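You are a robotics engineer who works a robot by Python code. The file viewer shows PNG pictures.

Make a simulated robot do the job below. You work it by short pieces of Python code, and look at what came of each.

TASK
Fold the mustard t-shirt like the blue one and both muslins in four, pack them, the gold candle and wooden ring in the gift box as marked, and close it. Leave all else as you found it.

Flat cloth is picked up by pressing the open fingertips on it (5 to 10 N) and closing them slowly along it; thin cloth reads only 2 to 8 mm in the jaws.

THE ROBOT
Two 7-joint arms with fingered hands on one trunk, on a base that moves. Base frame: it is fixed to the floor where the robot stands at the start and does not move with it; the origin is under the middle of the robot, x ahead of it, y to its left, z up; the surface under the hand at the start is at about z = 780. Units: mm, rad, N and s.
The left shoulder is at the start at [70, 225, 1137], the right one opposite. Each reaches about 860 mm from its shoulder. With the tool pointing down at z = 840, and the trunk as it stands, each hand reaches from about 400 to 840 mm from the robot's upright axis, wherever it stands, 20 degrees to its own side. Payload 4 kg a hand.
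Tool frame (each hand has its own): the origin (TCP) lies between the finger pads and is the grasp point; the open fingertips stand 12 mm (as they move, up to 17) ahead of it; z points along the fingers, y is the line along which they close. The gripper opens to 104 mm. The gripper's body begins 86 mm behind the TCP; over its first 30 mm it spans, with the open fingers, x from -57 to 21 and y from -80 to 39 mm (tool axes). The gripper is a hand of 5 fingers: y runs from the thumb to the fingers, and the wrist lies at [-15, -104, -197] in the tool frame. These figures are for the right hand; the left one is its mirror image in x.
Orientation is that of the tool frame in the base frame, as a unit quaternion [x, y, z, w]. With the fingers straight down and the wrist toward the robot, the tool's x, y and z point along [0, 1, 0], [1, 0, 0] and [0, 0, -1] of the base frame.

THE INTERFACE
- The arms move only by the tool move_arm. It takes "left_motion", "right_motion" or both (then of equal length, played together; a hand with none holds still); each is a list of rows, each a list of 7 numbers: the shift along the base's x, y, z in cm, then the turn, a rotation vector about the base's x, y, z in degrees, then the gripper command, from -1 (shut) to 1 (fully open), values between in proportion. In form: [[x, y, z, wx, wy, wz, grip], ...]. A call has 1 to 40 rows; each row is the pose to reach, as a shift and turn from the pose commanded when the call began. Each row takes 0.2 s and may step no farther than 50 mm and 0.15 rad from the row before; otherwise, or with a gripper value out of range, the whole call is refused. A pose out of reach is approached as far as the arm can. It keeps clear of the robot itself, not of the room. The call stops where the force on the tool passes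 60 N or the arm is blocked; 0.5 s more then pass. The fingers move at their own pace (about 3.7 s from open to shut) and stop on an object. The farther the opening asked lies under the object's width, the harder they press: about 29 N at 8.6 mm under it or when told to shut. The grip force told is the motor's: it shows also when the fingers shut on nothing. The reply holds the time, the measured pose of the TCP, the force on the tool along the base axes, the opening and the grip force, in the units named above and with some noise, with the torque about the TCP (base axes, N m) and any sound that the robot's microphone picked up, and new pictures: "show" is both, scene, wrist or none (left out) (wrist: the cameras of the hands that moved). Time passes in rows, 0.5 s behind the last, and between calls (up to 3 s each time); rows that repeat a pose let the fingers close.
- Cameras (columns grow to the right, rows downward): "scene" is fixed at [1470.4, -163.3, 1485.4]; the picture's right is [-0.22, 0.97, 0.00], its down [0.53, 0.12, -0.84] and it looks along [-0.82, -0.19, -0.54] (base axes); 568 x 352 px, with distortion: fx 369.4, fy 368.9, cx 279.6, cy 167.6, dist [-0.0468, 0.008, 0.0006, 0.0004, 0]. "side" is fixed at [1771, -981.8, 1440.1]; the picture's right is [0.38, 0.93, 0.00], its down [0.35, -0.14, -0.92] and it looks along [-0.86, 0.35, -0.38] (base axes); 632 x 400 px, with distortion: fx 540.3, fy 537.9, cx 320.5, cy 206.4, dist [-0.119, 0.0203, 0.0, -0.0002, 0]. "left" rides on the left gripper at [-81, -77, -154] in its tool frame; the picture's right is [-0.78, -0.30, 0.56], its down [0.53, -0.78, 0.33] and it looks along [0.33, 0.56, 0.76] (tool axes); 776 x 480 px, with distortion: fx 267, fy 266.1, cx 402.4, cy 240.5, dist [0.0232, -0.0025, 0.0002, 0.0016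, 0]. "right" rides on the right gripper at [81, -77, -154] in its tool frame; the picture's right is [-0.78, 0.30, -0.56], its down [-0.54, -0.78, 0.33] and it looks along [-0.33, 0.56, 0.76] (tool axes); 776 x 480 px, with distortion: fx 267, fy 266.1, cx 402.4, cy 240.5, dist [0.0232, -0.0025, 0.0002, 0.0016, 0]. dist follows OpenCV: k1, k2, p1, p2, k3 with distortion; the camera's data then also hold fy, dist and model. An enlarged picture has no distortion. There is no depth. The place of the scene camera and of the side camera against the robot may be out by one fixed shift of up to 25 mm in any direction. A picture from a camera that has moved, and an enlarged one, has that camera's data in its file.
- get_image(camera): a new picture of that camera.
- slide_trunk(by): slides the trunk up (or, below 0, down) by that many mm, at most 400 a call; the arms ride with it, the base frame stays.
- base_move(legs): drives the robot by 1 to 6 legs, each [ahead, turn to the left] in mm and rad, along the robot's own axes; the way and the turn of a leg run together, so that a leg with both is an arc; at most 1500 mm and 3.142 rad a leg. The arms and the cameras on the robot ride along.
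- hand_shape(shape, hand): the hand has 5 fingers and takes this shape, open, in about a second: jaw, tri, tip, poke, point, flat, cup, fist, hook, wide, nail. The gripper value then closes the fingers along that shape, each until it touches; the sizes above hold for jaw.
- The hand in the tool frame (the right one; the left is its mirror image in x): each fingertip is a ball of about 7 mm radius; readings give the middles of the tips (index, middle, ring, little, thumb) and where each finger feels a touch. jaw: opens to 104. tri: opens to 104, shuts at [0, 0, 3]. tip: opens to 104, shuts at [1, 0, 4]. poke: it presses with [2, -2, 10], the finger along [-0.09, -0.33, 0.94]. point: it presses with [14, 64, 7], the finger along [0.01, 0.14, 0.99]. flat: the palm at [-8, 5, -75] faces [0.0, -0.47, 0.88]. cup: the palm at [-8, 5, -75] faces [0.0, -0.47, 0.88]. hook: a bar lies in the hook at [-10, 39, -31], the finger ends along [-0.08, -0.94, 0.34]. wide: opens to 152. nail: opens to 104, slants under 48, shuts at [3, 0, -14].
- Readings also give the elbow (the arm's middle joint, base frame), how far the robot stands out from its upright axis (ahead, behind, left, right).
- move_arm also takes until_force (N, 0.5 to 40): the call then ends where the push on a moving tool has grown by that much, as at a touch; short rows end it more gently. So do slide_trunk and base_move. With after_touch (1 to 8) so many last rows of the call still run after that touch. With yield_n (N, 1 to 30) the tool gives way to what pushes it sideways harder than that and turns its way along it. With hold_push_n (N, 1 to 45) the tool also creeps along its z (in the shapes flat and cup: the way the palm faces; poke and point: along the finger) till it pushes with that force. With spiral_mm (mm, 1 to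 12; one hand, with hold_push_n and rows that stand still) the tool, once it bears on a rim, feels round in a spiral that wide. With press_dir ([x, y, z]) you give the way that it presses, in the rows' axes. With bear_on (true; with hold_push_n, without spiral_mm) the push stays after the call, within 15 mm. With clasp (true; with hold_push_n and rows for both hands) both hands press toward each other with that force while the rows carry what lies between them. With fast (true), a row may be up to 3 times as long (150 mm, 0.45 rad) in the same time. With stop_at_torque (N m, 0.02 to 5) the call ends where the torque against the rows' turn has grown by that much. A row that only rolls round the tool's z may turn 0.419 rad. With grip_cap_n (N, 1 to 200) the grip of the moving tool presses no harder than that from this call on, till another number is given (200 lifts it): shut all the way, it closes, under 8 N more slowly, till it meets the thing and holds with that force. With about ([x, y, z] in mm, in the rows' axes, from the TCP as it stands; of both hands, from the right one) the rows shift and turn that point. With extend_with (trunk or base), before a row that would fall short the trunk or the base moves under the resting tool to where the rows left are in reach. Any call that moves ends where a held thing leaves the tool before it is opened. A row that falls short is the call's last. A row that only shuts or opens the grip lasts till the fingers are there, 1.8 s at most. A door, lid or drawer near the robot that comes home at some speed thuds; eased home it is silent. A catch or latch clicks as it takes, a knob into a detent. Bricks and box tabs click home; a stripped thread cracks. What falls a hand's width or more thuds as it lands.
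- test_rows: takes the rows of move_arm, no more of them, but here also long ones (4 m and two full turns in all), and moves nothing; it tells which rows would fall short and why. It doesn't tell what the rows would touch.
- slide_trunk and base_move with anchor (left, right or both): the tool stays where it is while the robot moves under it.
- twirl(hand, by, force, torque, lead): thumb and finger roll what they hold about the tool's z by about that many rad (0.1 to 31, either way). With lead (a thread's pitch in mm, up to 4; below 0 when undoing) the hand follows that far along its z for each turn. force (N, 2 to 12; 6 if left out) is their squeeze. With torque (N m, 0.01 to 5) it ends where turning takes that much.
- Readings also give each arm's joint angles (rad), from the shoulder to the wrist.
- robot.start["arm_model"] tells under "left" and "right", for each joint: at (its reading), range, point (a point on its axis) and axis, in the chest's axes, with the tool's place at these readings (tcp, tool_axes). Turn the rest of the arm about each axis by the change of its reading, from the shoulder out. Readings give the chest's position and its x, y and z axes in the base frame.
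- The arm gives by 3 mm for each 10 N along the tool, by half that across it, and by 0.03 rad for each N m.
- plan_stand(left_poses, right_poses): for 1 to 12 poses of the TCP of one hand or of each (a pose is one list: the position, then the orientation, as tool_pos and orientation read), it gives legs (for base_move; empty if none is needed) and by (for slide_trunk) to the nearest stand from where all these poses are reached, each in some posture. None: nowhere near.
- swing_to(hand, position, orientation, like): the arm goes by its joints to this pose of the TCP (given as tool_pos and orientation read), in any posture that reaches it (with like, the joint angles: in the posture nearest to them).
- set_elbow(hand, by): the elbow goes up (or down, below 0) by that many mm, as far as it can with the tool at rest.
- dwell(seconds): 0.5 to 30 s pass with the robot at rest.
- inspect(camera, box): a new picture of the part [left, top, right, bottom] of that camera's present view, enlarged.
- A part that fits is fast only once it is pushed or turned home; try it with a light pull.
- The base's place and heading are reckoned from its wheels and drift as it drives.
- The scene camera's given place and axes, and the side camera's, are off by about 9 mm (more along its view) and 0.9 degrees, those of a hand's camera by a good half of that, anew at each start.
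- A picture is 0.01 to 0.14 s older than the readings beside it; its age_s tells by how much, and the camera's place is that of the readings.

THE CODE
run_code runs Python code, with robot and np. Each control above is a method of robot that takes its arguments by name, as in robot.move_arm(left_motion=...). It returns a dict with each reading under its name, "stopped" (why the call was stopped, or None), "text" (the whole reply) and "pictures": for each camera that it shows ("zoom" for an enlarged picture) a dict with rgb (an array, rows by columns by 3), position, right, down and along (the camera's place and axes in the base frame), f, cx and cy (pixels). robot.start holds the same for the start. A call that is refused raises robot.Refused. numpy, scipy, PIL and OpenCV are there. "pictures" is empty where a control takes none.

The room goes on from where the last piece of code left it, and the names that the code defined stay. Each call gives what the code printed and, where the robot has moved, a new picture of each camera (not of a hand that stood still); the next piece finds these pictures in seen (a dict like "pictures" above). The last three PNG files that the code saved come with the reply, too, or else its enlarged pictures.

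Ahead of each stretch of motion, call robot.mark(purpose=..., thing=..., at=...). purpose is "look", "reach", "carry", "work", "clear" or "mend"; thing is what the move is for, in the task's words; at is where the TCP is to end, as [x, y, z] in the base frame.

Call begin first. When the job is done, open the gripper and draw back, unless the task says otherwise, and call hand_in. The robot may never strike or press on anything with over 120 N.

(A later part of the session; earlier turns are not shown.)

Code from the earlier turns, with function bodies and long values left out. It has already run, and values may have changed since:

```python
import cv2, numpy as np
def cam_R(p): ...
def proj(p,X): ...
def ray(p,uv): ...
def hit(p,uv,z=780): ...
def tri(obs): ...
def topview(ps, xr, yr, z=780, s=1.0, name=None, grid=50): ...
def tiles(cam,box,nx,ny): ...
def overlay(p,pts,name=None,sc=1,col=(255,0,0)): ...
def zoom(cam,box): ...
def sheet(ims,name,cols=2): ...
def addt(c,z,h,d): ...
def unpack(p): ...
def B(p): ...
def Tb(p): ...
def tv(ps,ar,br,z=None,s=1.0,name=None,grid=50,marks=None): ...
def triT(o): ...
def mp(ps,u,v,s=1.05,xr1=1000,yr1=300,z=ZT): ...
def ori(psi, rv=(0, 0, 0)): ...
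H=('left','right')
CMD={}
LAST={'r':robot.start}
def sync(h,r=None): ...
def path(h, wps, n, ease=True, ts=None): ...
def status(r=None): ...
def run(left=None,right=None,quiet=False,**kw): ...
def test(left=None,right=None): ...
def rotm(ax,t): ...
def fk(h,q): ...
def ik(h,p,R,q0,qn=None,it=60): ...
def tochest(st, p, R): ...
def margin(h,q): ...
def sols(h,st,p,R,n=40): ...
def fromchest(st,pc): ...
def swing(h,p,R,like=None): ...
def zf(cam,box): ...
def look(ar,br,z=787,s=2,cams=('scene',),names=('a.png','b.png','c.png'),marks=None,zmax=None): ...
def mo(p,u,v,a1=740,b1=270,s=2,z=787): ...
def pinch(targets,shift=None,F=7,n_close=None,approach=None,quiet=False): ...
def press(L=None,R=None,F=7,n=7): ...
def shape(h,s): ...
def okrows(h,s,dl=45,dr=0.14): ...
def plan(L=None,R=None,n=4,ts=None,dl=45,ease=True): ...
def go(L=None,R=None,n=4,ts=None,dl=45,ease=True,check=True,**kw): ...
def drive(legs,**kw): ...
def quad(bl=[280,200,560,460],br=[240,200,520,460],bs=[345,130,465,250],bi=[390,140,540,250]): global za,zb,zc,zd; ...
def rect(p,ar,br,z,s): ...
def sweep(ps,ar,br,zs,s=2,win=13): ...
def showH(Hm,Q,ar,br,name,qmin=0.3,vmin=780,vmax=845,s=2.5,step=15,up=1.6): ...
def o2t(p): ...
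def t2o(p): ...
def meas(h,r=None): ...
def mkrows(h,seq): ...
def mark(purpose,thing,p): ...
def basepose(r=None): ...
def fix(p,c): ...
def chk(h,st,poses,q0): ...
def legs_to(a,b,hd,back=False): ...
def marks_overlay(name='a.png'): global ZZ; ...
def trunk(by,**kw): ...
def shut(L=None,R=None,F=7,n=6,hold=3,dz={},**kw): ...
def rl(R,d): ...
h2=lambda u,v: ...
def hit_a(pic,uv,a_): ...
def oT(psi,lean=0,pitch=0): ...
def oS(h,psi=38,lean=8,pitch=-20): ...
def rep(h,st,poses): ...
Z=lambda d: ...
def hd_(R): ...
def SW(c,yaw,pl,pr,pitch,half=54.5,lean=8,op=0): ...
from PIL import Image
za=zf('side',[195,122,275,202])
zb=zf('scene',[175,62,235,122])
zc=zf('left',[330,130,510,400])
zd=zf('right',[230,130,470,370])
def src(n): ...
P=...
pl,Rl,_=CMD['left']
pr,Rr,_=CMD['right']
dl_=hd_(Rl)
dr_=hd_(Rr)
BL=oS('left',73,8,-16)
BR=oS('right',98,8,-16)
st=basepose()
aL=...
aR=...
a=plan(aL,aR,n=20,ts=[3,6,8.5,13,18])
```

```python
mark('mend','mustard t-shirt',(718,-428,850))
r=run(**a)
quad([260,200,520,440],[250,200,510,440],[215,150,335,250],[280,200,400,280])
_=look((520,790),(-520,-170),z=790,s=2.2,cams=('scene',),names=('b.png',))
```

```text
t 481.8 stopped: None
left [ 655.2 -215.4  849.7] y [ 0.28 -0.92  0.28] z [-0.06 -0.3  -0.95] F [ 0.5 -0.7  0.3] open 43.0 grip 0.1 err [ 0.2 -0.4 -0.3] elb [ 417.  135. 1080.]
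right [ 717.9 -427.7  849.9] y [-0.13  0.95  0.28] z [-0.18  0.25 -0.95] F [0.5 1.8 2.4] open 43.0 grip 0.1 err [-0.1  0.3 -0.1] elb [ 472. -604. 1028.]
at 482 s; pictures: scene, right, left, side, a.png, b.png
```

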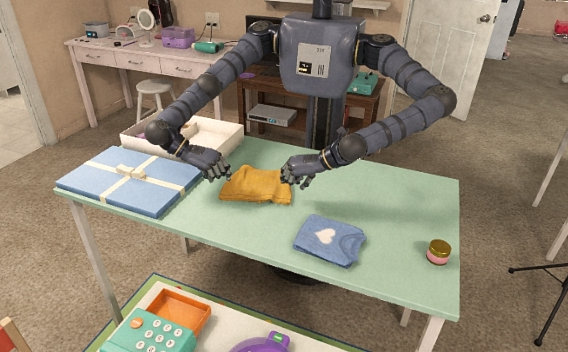

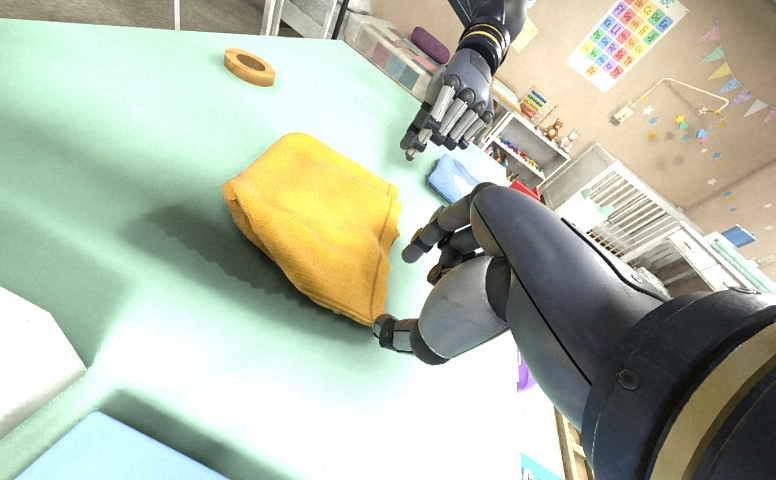

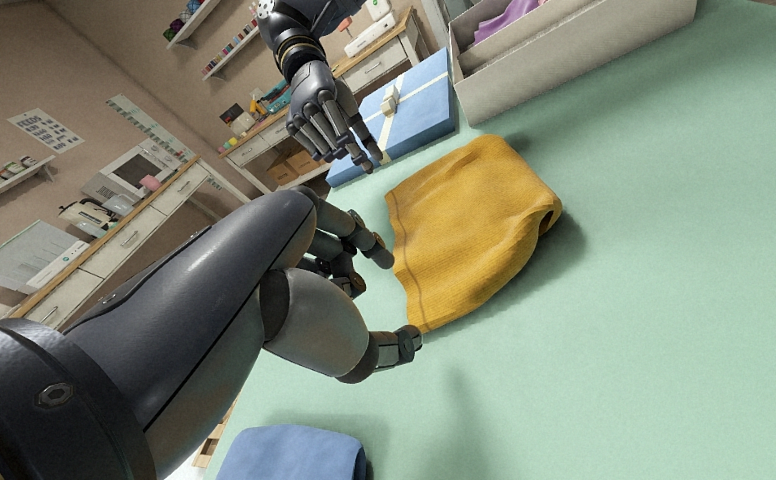

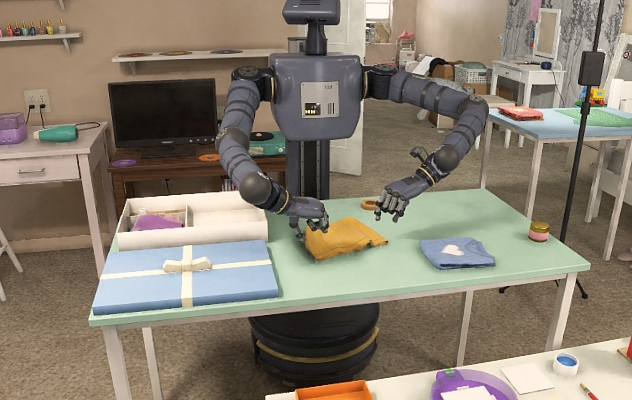

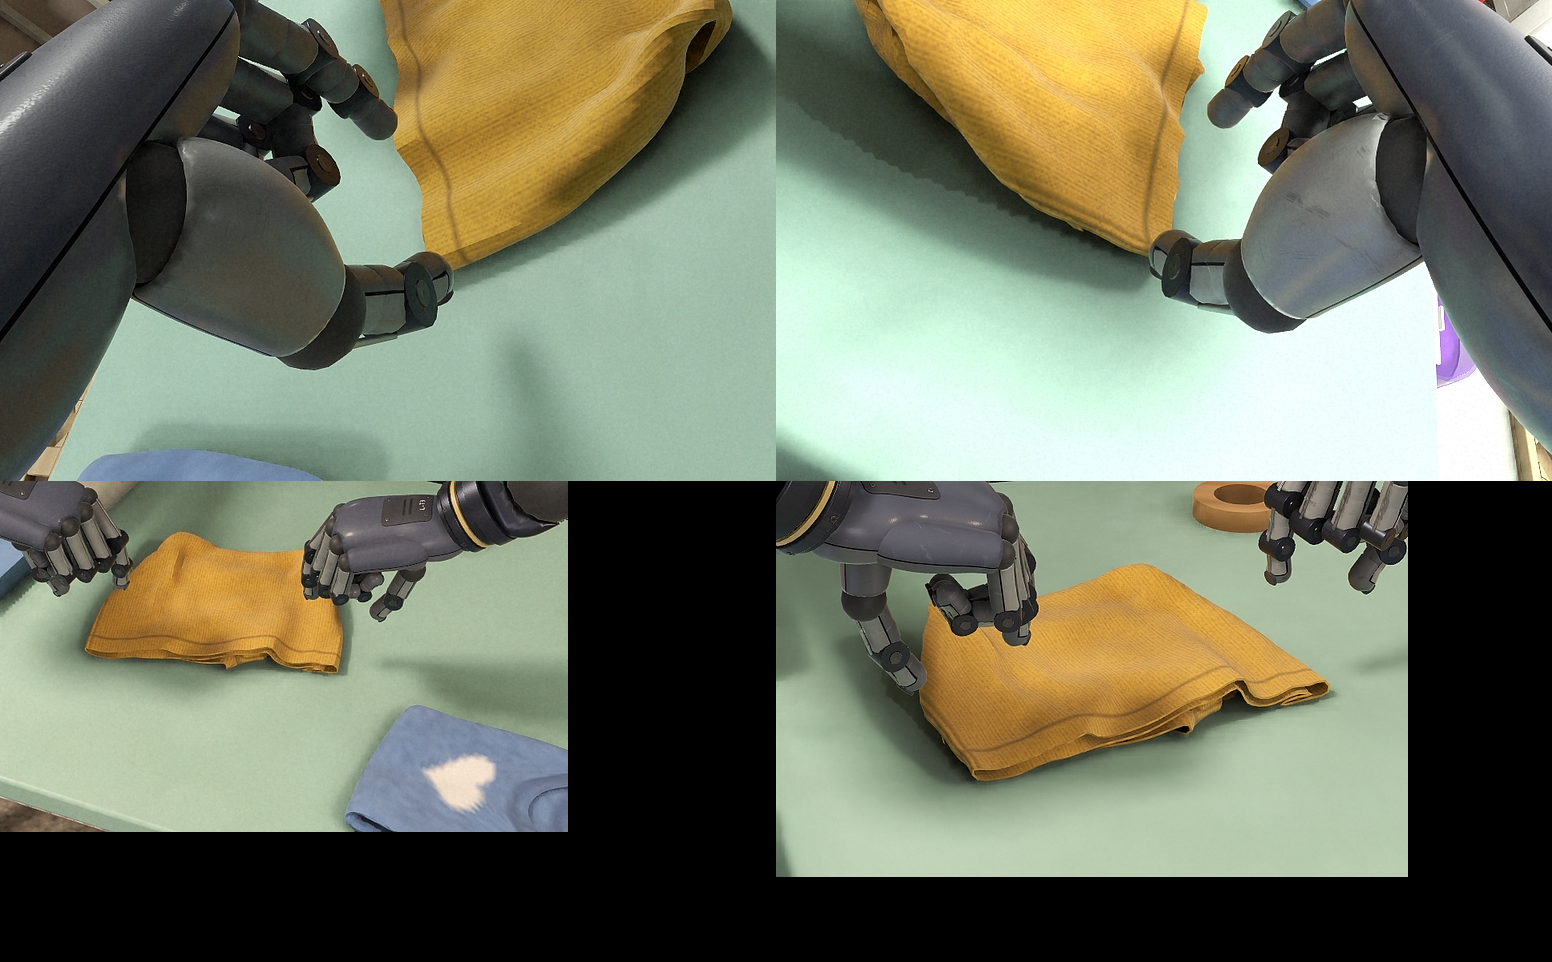

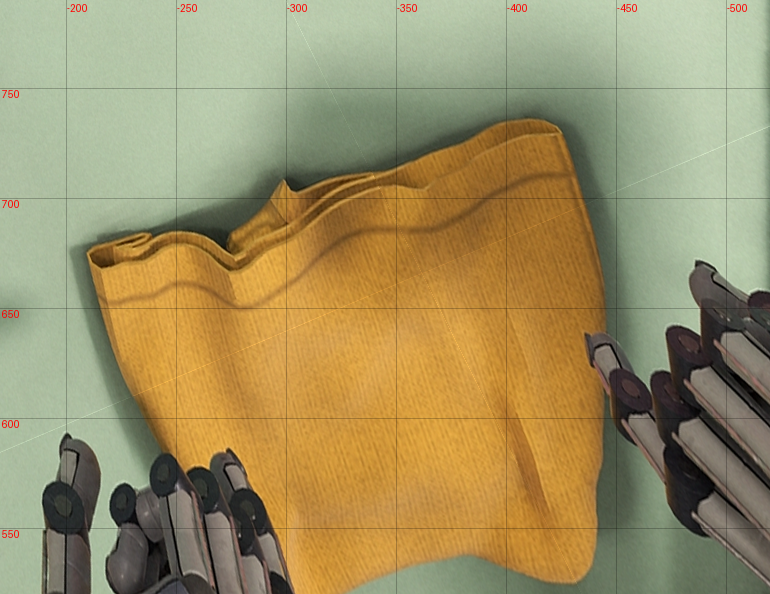

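```python
I1=tv(za,(600,760),(-300,-160),z=789,s=4,grid=20);I2=tv(zb,(630,790),(-490,-350),z=791,s=4,grid=20)
S=Image.new('RGB',(I1.width*2+10,I1.height));S.paste(I1,(0,0));S.paste(I2,(I1.width+10,0));S.save('b.png')
print(triT([(zb,(1079-776,231)),(zd,(945-776,742-481))]))
print(triT([(zb,(1150-776,254)),(zd,(972-776,766-481)),(zc,(86,649-481))]))
print(triT([(za,(462,267)),(zd,(1316-776,671-481)),(zc,(341,652-481))]))
for h in H: print(h,np.round(Tb(np.array(LAST['r'][h+'_fingertips'])),1) if False else LAST['r'][h+'_fingertips'])
z1=zf('right',[290,270,400,345]);Image.fromarray(z1['rgb']).save('c.png')
```

```text
(array([ 695.7, -432.6,  789.1]), [array([ 3.8, -7. ]), array([-4.7,  3.4])])
(array([ 727.3, -424.4,  789.1]), [array([ 4. , -4.2]), array([-4.1,  5.6]), array([ 1.1, -1.8])])
(array([ 657.2, -212.9,  794.5]), [array([ 1.7, -4.2]), array([ 1.2, -3.4]), array([0.1, 2.9])])
left [[-0.1, 28.9, 4.5], [9.1, -4.5, -46.9], [25.3, -7.3, -56.2], [36.0, -7.8, -61.9], [0.6, -30.2, 2.2]]
right [[0.1, 27.6, 4.4], [-9.3, -3.4, -47.7], [-25.2, -7.1, -54.8], [-36.8, -8.0, -61.3], [0.1, -30.3, 2.3]]
at 482 s; pictures: b.png, c.png
```

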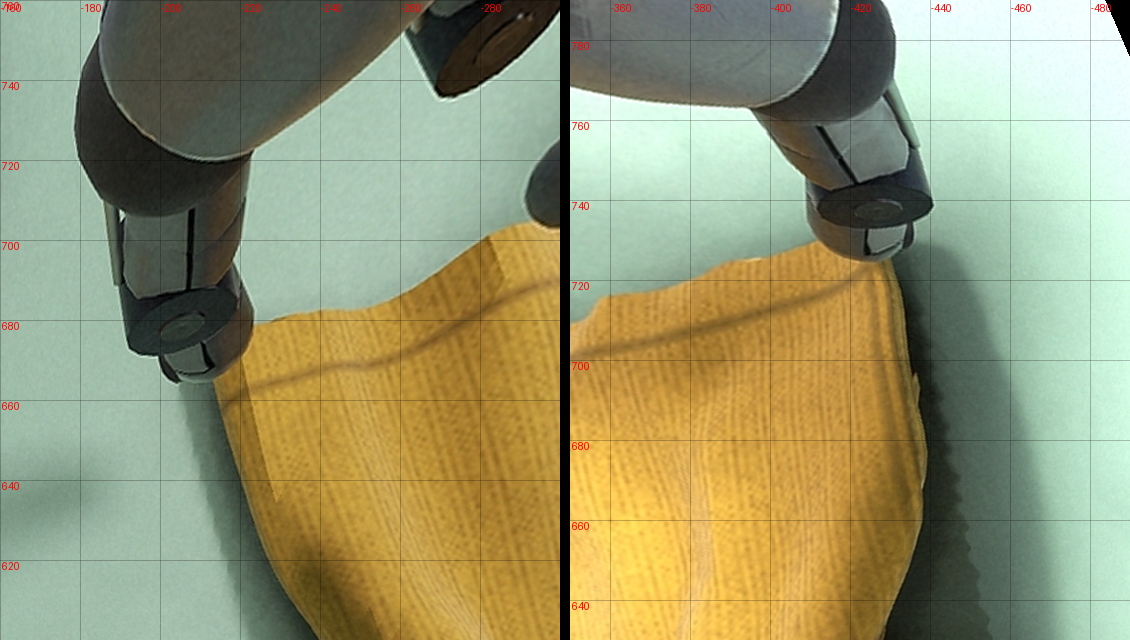

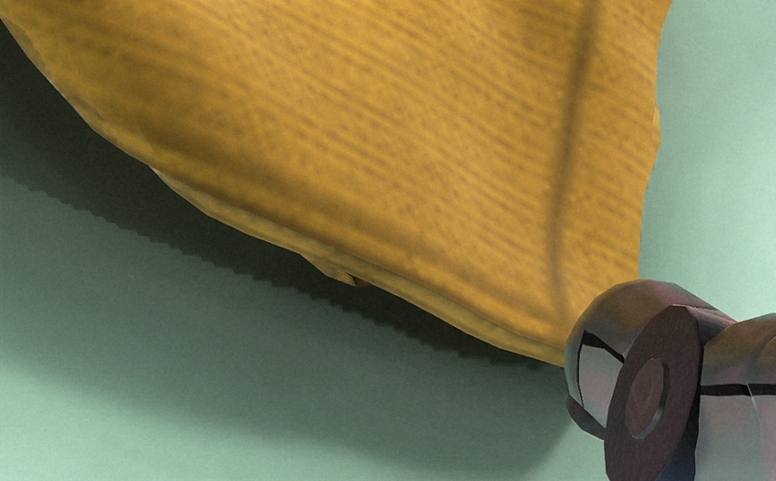

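```python
BL=oS('left',73,8,-12);BR=oS('right',97,8,-12)
dL=hd_(BL);dR=hd_(BR)
TL=np.array([664.,-230,794.2]);TR=np.array([715.5,-415,794.2])
mark('mend','mustard t-shirt',TR)
r=go([(TL-dL*6+[0,0,24],BL,44),(TL-dL*2+[0,0,4],BL,44)],[(TR-dR*6+[0,0,24],BR,44),(TR-dR*2+[0,0,4],BR,44)],n=7)
quad([300,200,500,380],[280,200,480,380],[215,150,335,250],[280,200,400,280])
```

```text
t 483.6 stopped: None
left [ 662.7 -228.8  798.7] y [ 0.28 -0.94  0.21] z [-0.08 -0.24 -0.97] F [-0.   0.1  1.4] open 43.0 grip 0.0 err [-0.7 -0.7  0.5] elb [ 436.  107. 1065.]
right [ 715.3 -417.2  798.6] y [-0.12  0.97  0.21] z [-0.16  0.19 -0.97] F [0.4 2.2 2.3] open 43.0 grip 0.1 err [-0.5 -0.2  0.4] elb [ 470. -587. 1014.]
at 484 s; pictures: scene, right, left, side, a.png
```

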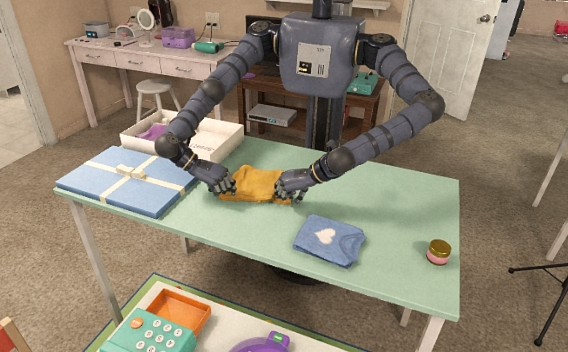

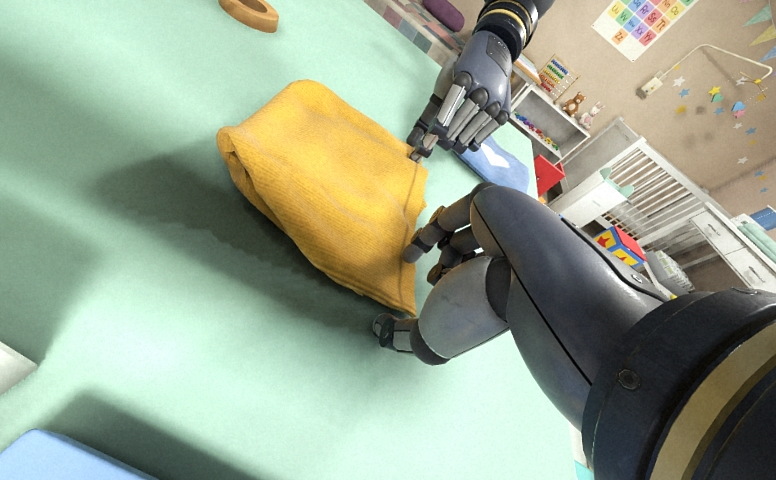

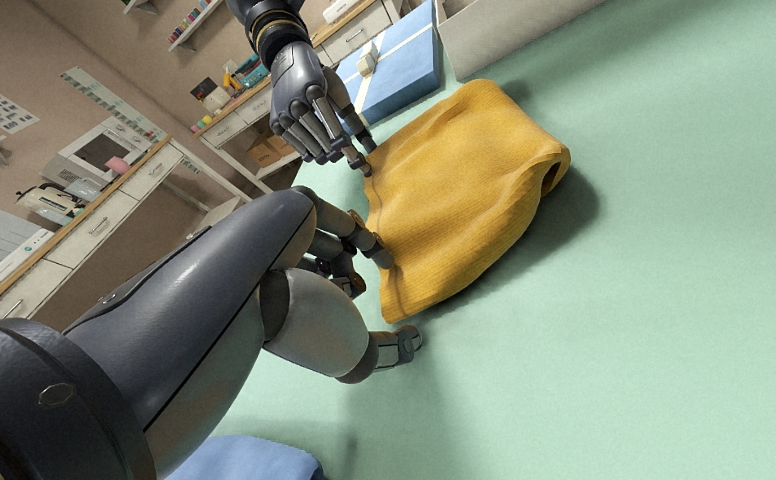

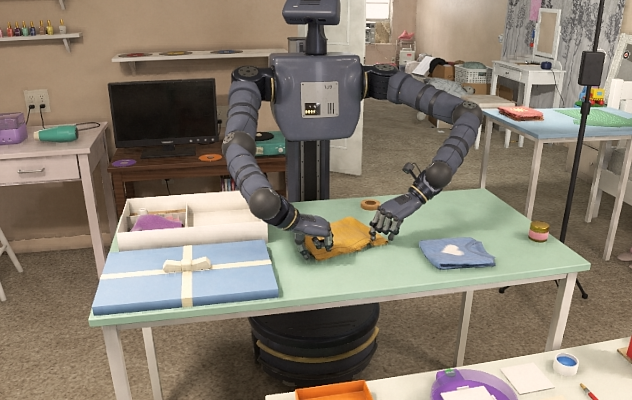

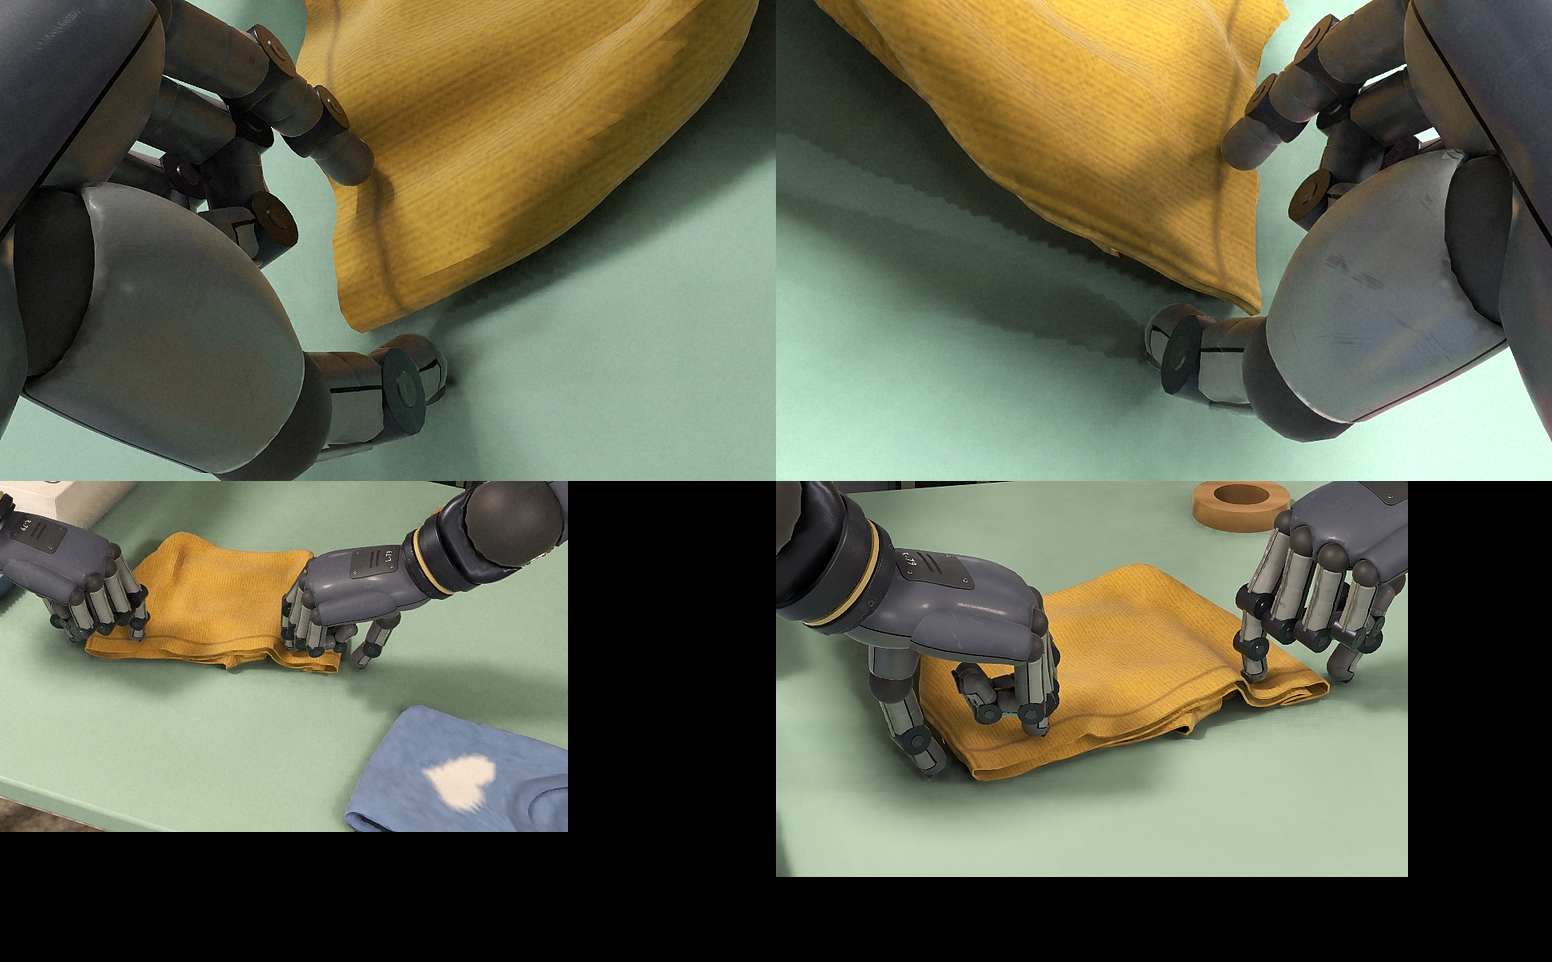

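```python
TL2=TL+[-2,0,0];TR2=TR+[-1,1,0]
r=go([(TL2,BL,10),(TL2,BL,0),(TL2,BL,0)],[(TR2,BR,10),(TR2,BR,0),(TR2,BR,0)],n=12,ts=[7,9,12],ease=False,grip_cap_n=20)
quad([300,200,500,380],[280,200,480,380],[215,150,335,250],[280,200,400,280])
```

```text
t 487.6 stopped: None
left [ 661.5 -230.5  794.3] y [ 0.28 -0.94  0.21] z [-0.07 -0.24 -0.97] F [ 0.3 -0.4  0.1] open 10.6 grip 8.8 err [-0.5 -0.5  0.1] elb [ 435.  107. 1063.]
right [ 714.6 -414.7  794.4] y [-0.12  0.97  0.21] z [-0.17  0.19 -0.97] F [-0.3  1.5  1.5] open 6.7 grip 20.2 err [ 0.1 -0.7  0.2] elb [ 469. -586. 1012.]
at 488 s; pictures: scene, right, left, side, a.png
```

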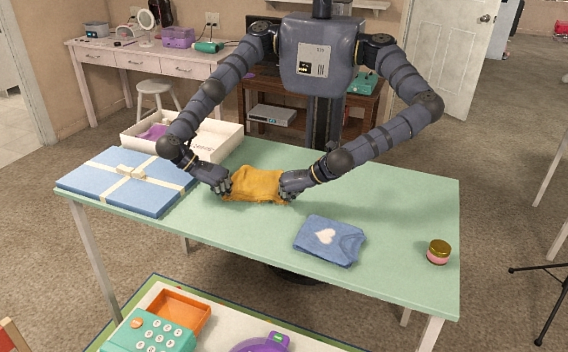

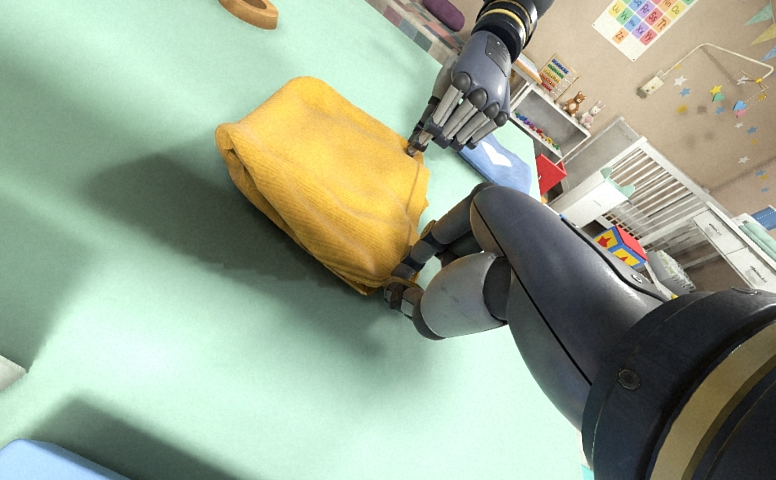

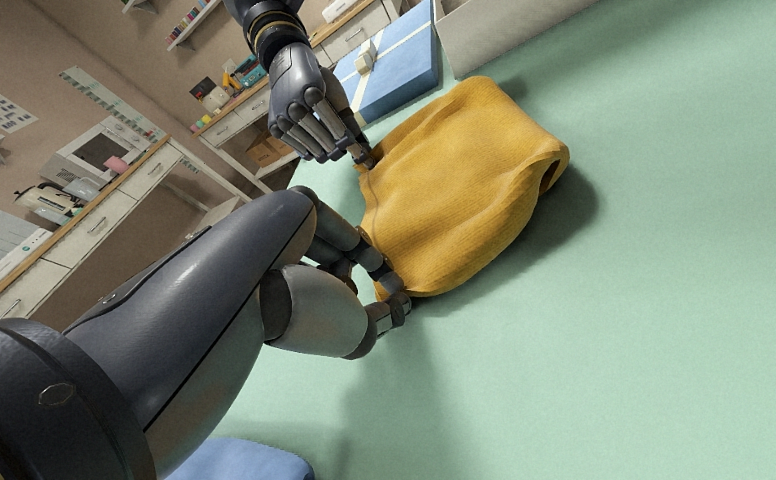

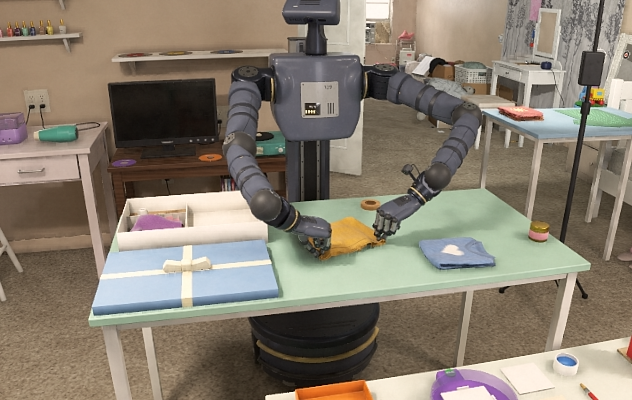

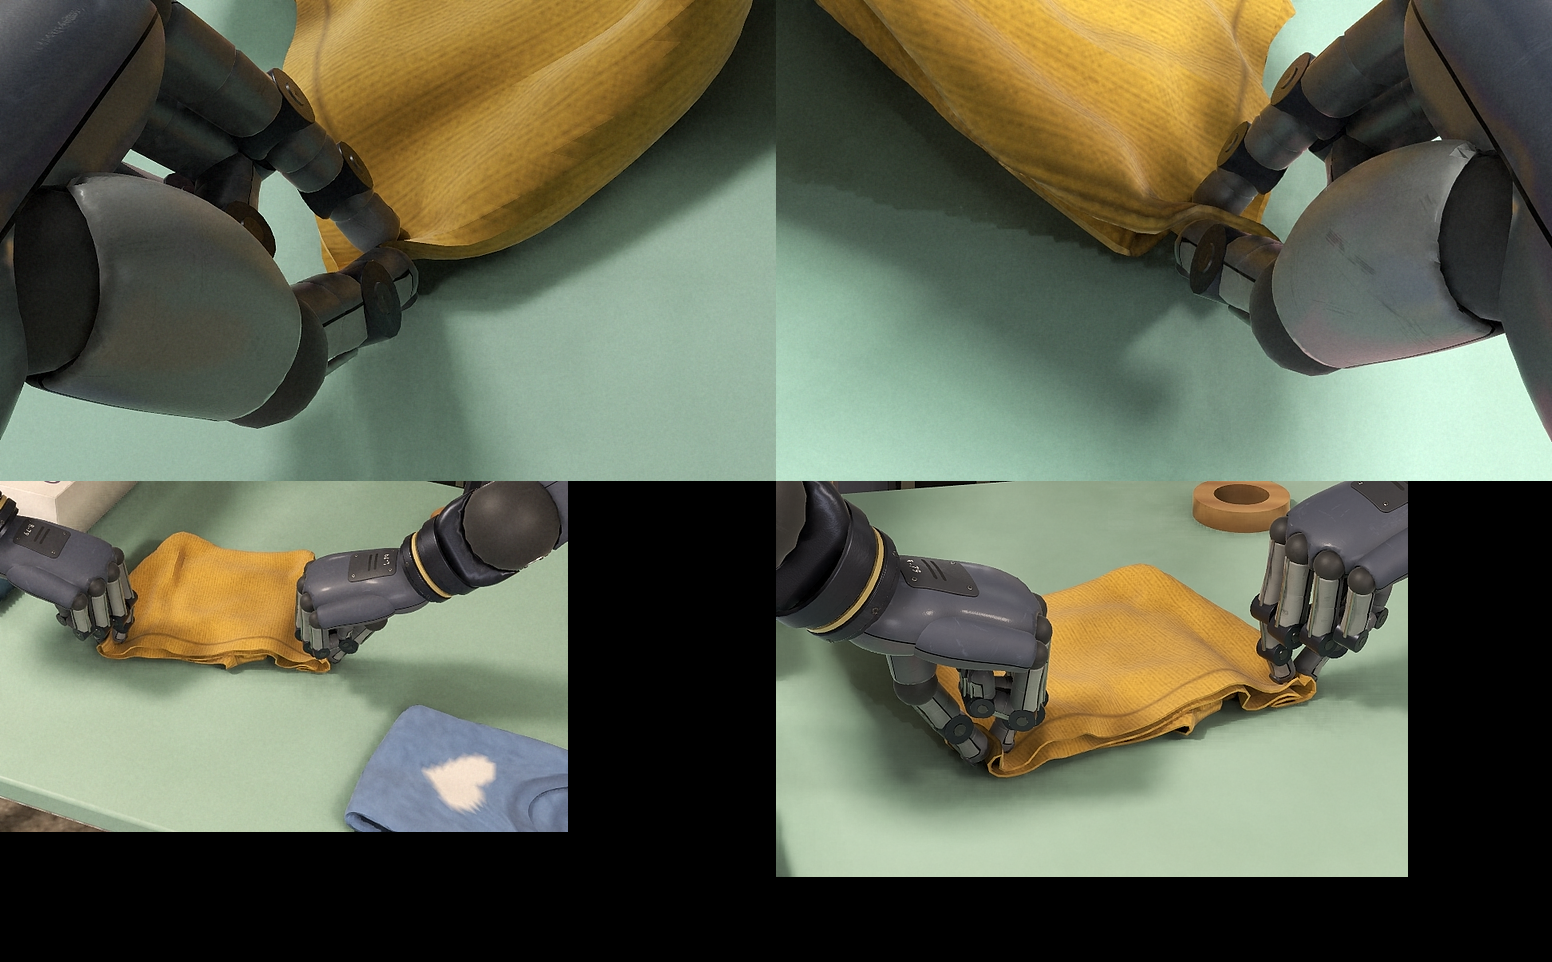

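```python
mark('mend','mustard t-shirt',(550,-445,925))
r=go([((660,-231,806),BL,0),((645,-236,852),oS('left',76,6,-12),0),((598,-246,900),oS('left',82,2,-10),0),((535,-255,918),oS('left',87,-3,-8),0)],
     [((713,-415,806),BR,0),((692,-422,858),oS('right',95,6,-12),0),((628,-435,910),oS('right',93,2,-10),0),((548,-445,926),oS('right',90,-3,-8),0)],n=14,ts=[2,5,9,13])
quad([250,120,600,420],[180,120,530,420],[215,130,335,230],[270,175,410,280])
```

```text
t 491.5 stopped: None
left [ 535.3 -255.8  918.1] y [ 0.06 -0.99  0.14] z [ 0.06 -0.14 -0.99] F [ 0.5 -0.4 -1.1] open 10.6 grip 8.8 err [ 0.3 -0.8  0.1] elb [ 407.  151. 1167.]
right [ 548.3 -445.1  925.8] y [-0.    0.99  0.14] z [ 0.05  0.14 -0.99] F [1.2 2.6 1.7] open 6.7 grip 19.8 err [ 0.3 -0.1 -0.2] elb [ 342. -779. 1003.]
at 492 s; pictures: scene, right, left, side, a.png
```

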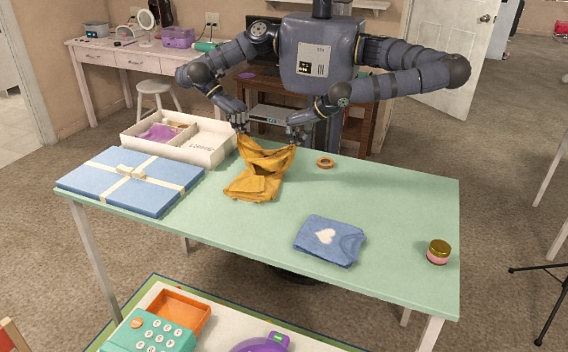

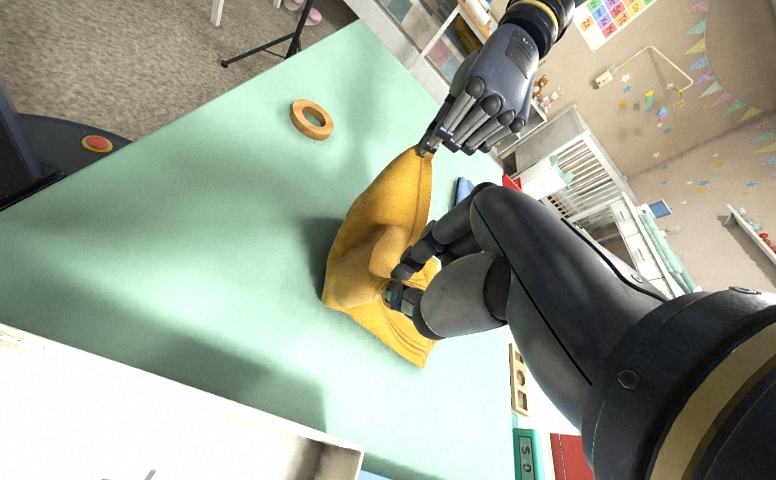

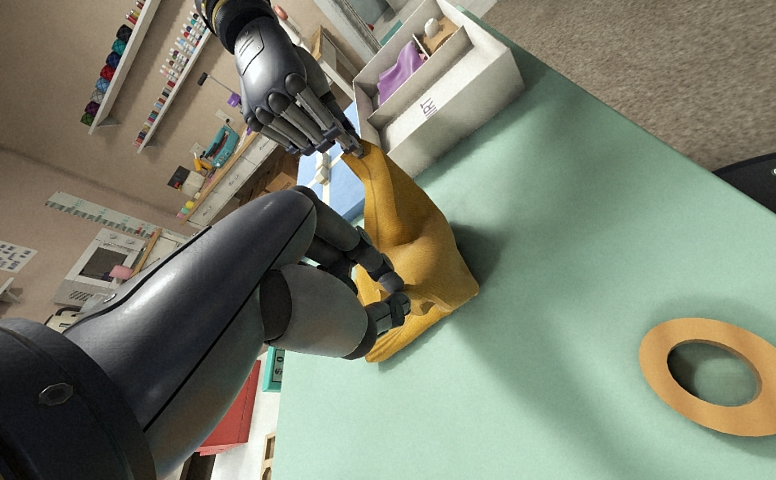

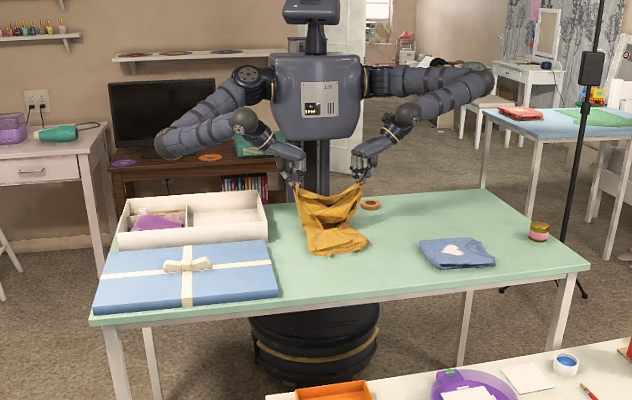

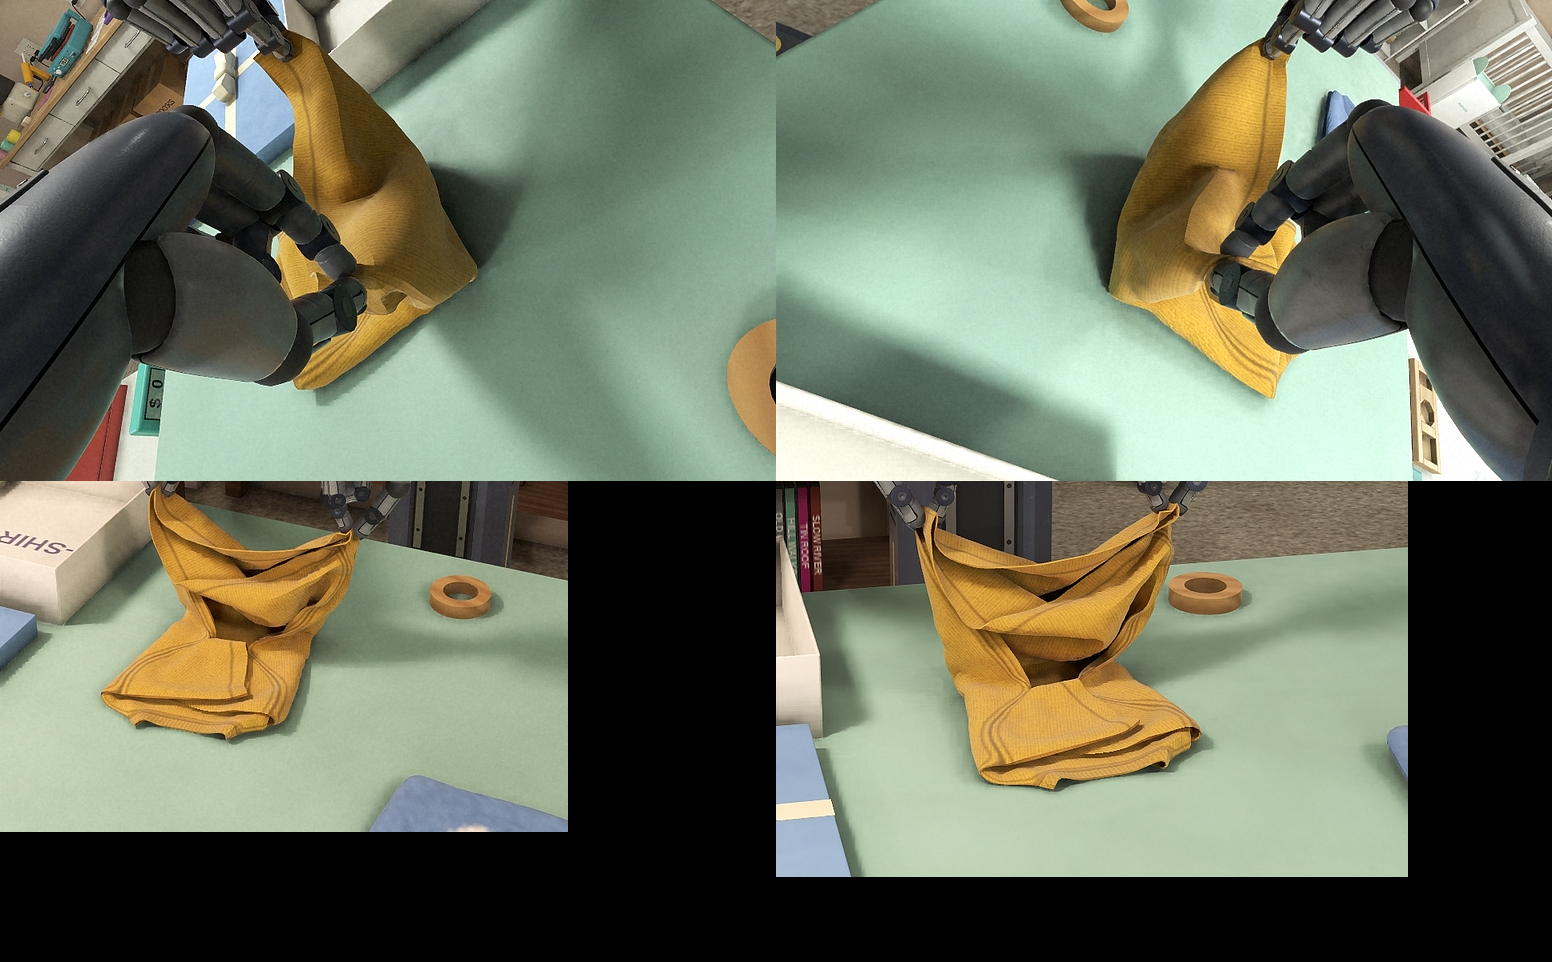

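```python
mark('mend','mustard t-shirt',(378,-468,818))
trunk(65,anchor='both')
for h in H: sync(h);CMD[h][2]=0
aL=[((480,-254,922),oS('left',89,-8,-6),0),((420,-256,885),oS('left',90,-13,-5),0),((388,-258,842),oS('left',90,-16,-5),0),((378,-259,815),oS('left',90,-16,-5),0)]
aR=[((487,-458,928),oS('right',90,-8,-5),0),((424,-467,890),oS('right',90,-13,-3),0),((389,-469,846),oS('right',90,-16,-2),0),((378,-468,818),oS('right',90,-16,-2),0)]
r=go(aL,aR,n=14)
quad([250,120,650,420],[130,120,530,420],[215,130,335,230],[270,175,410,280])
```

```text
t 496.9 stopped: None
left [ 377.4 -259.3  815.7] y [-0.   -1.    0.08] z [ 0.28 -0.08 -0.96] F [ 0.3 -0.1 -0.2] open 10.6 grip 9.2 err [-0.6 -0.3  0.7] elb [ 367.  159. 1082.]
right [ 377.9 -468.1  818.4] y [0.01 1.   0.04] z [ 0.27  0.04 -0.96] F [1.4 2.2 0.2] open 6.7 grip 20.0 err [-0.1 -0.1  0.4] elb [ 190. -841. 1087.]
at 497 s; pictures: scene, right, left, side, a.png
```

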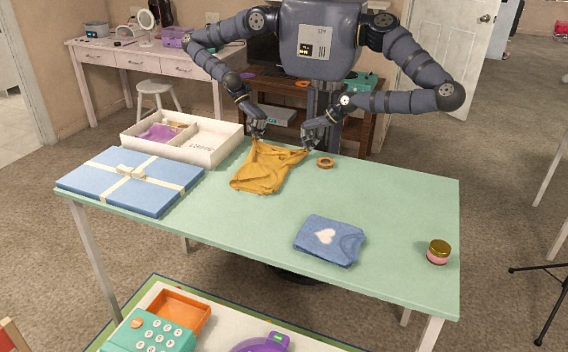

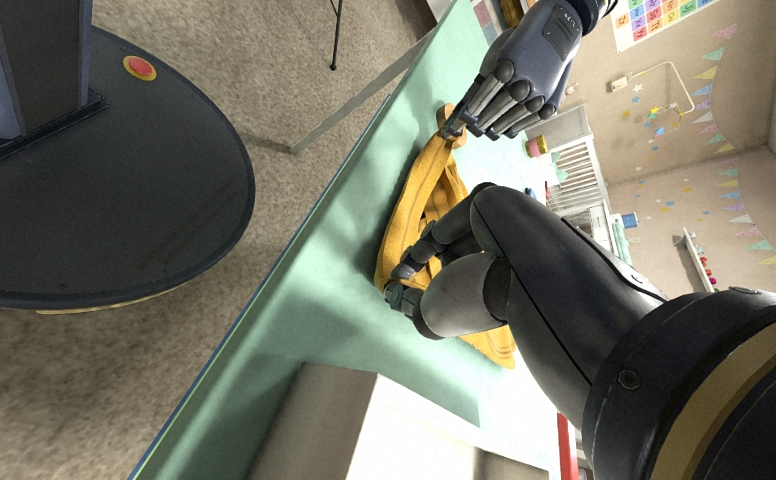

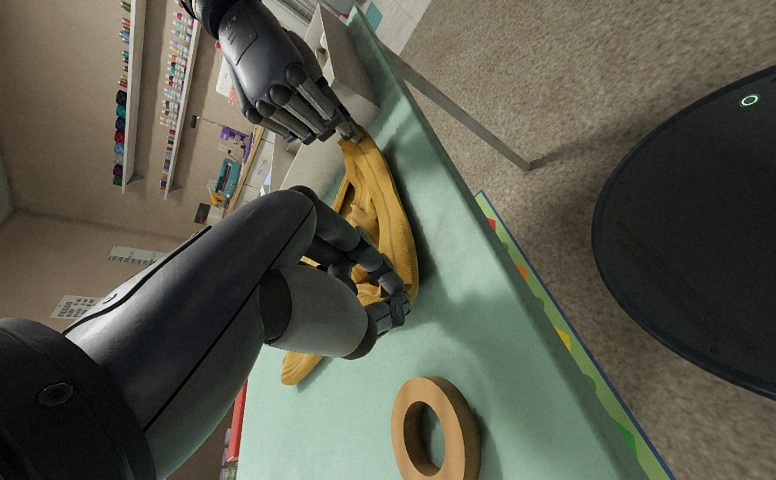

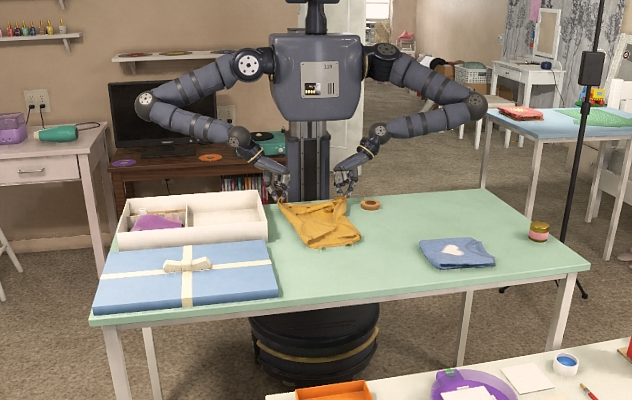

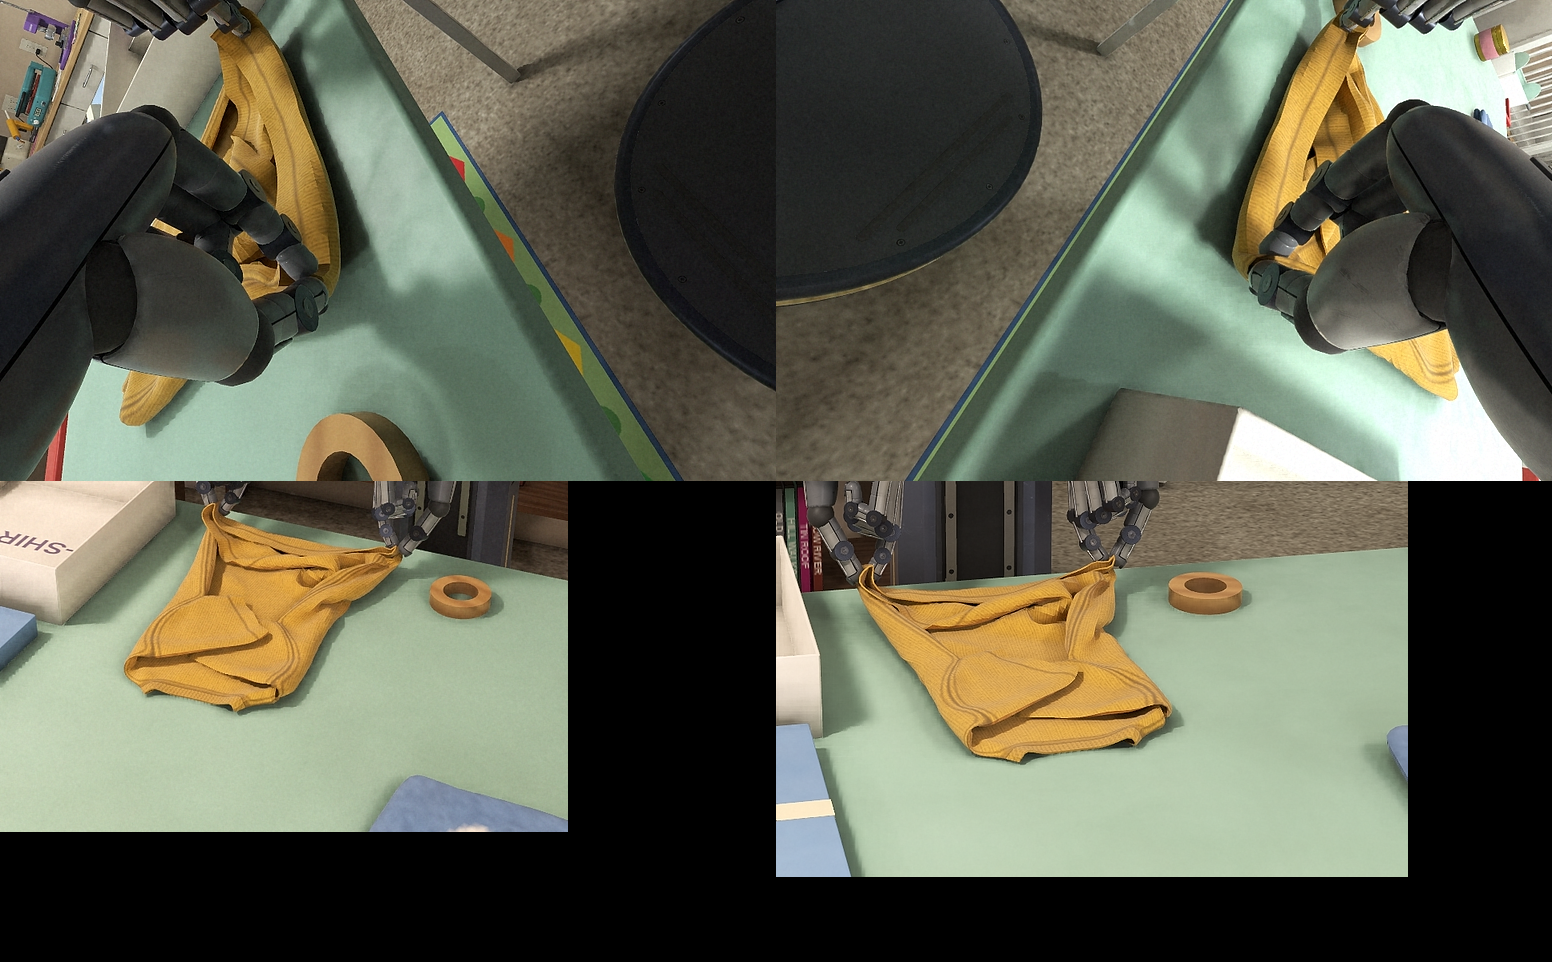

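```python
_=look((330,700),(-520,-190),z=792,s=2.2,cams=('scene','side'),names=('b.png','c.png'))
z1=zf('scene',[240,130,320,180]);z2=zf('side',[272,190,356,240]);z3=zf('left',[320,110,440,320]);z4=zf('right',[360,110,480,320])
sheet([Image.fromarray(z['rgb']) for z in(z1,z2,z3,z4)],'a.png')
```

```text
at 502 s; pictures: b.png, c.png, a.png
```

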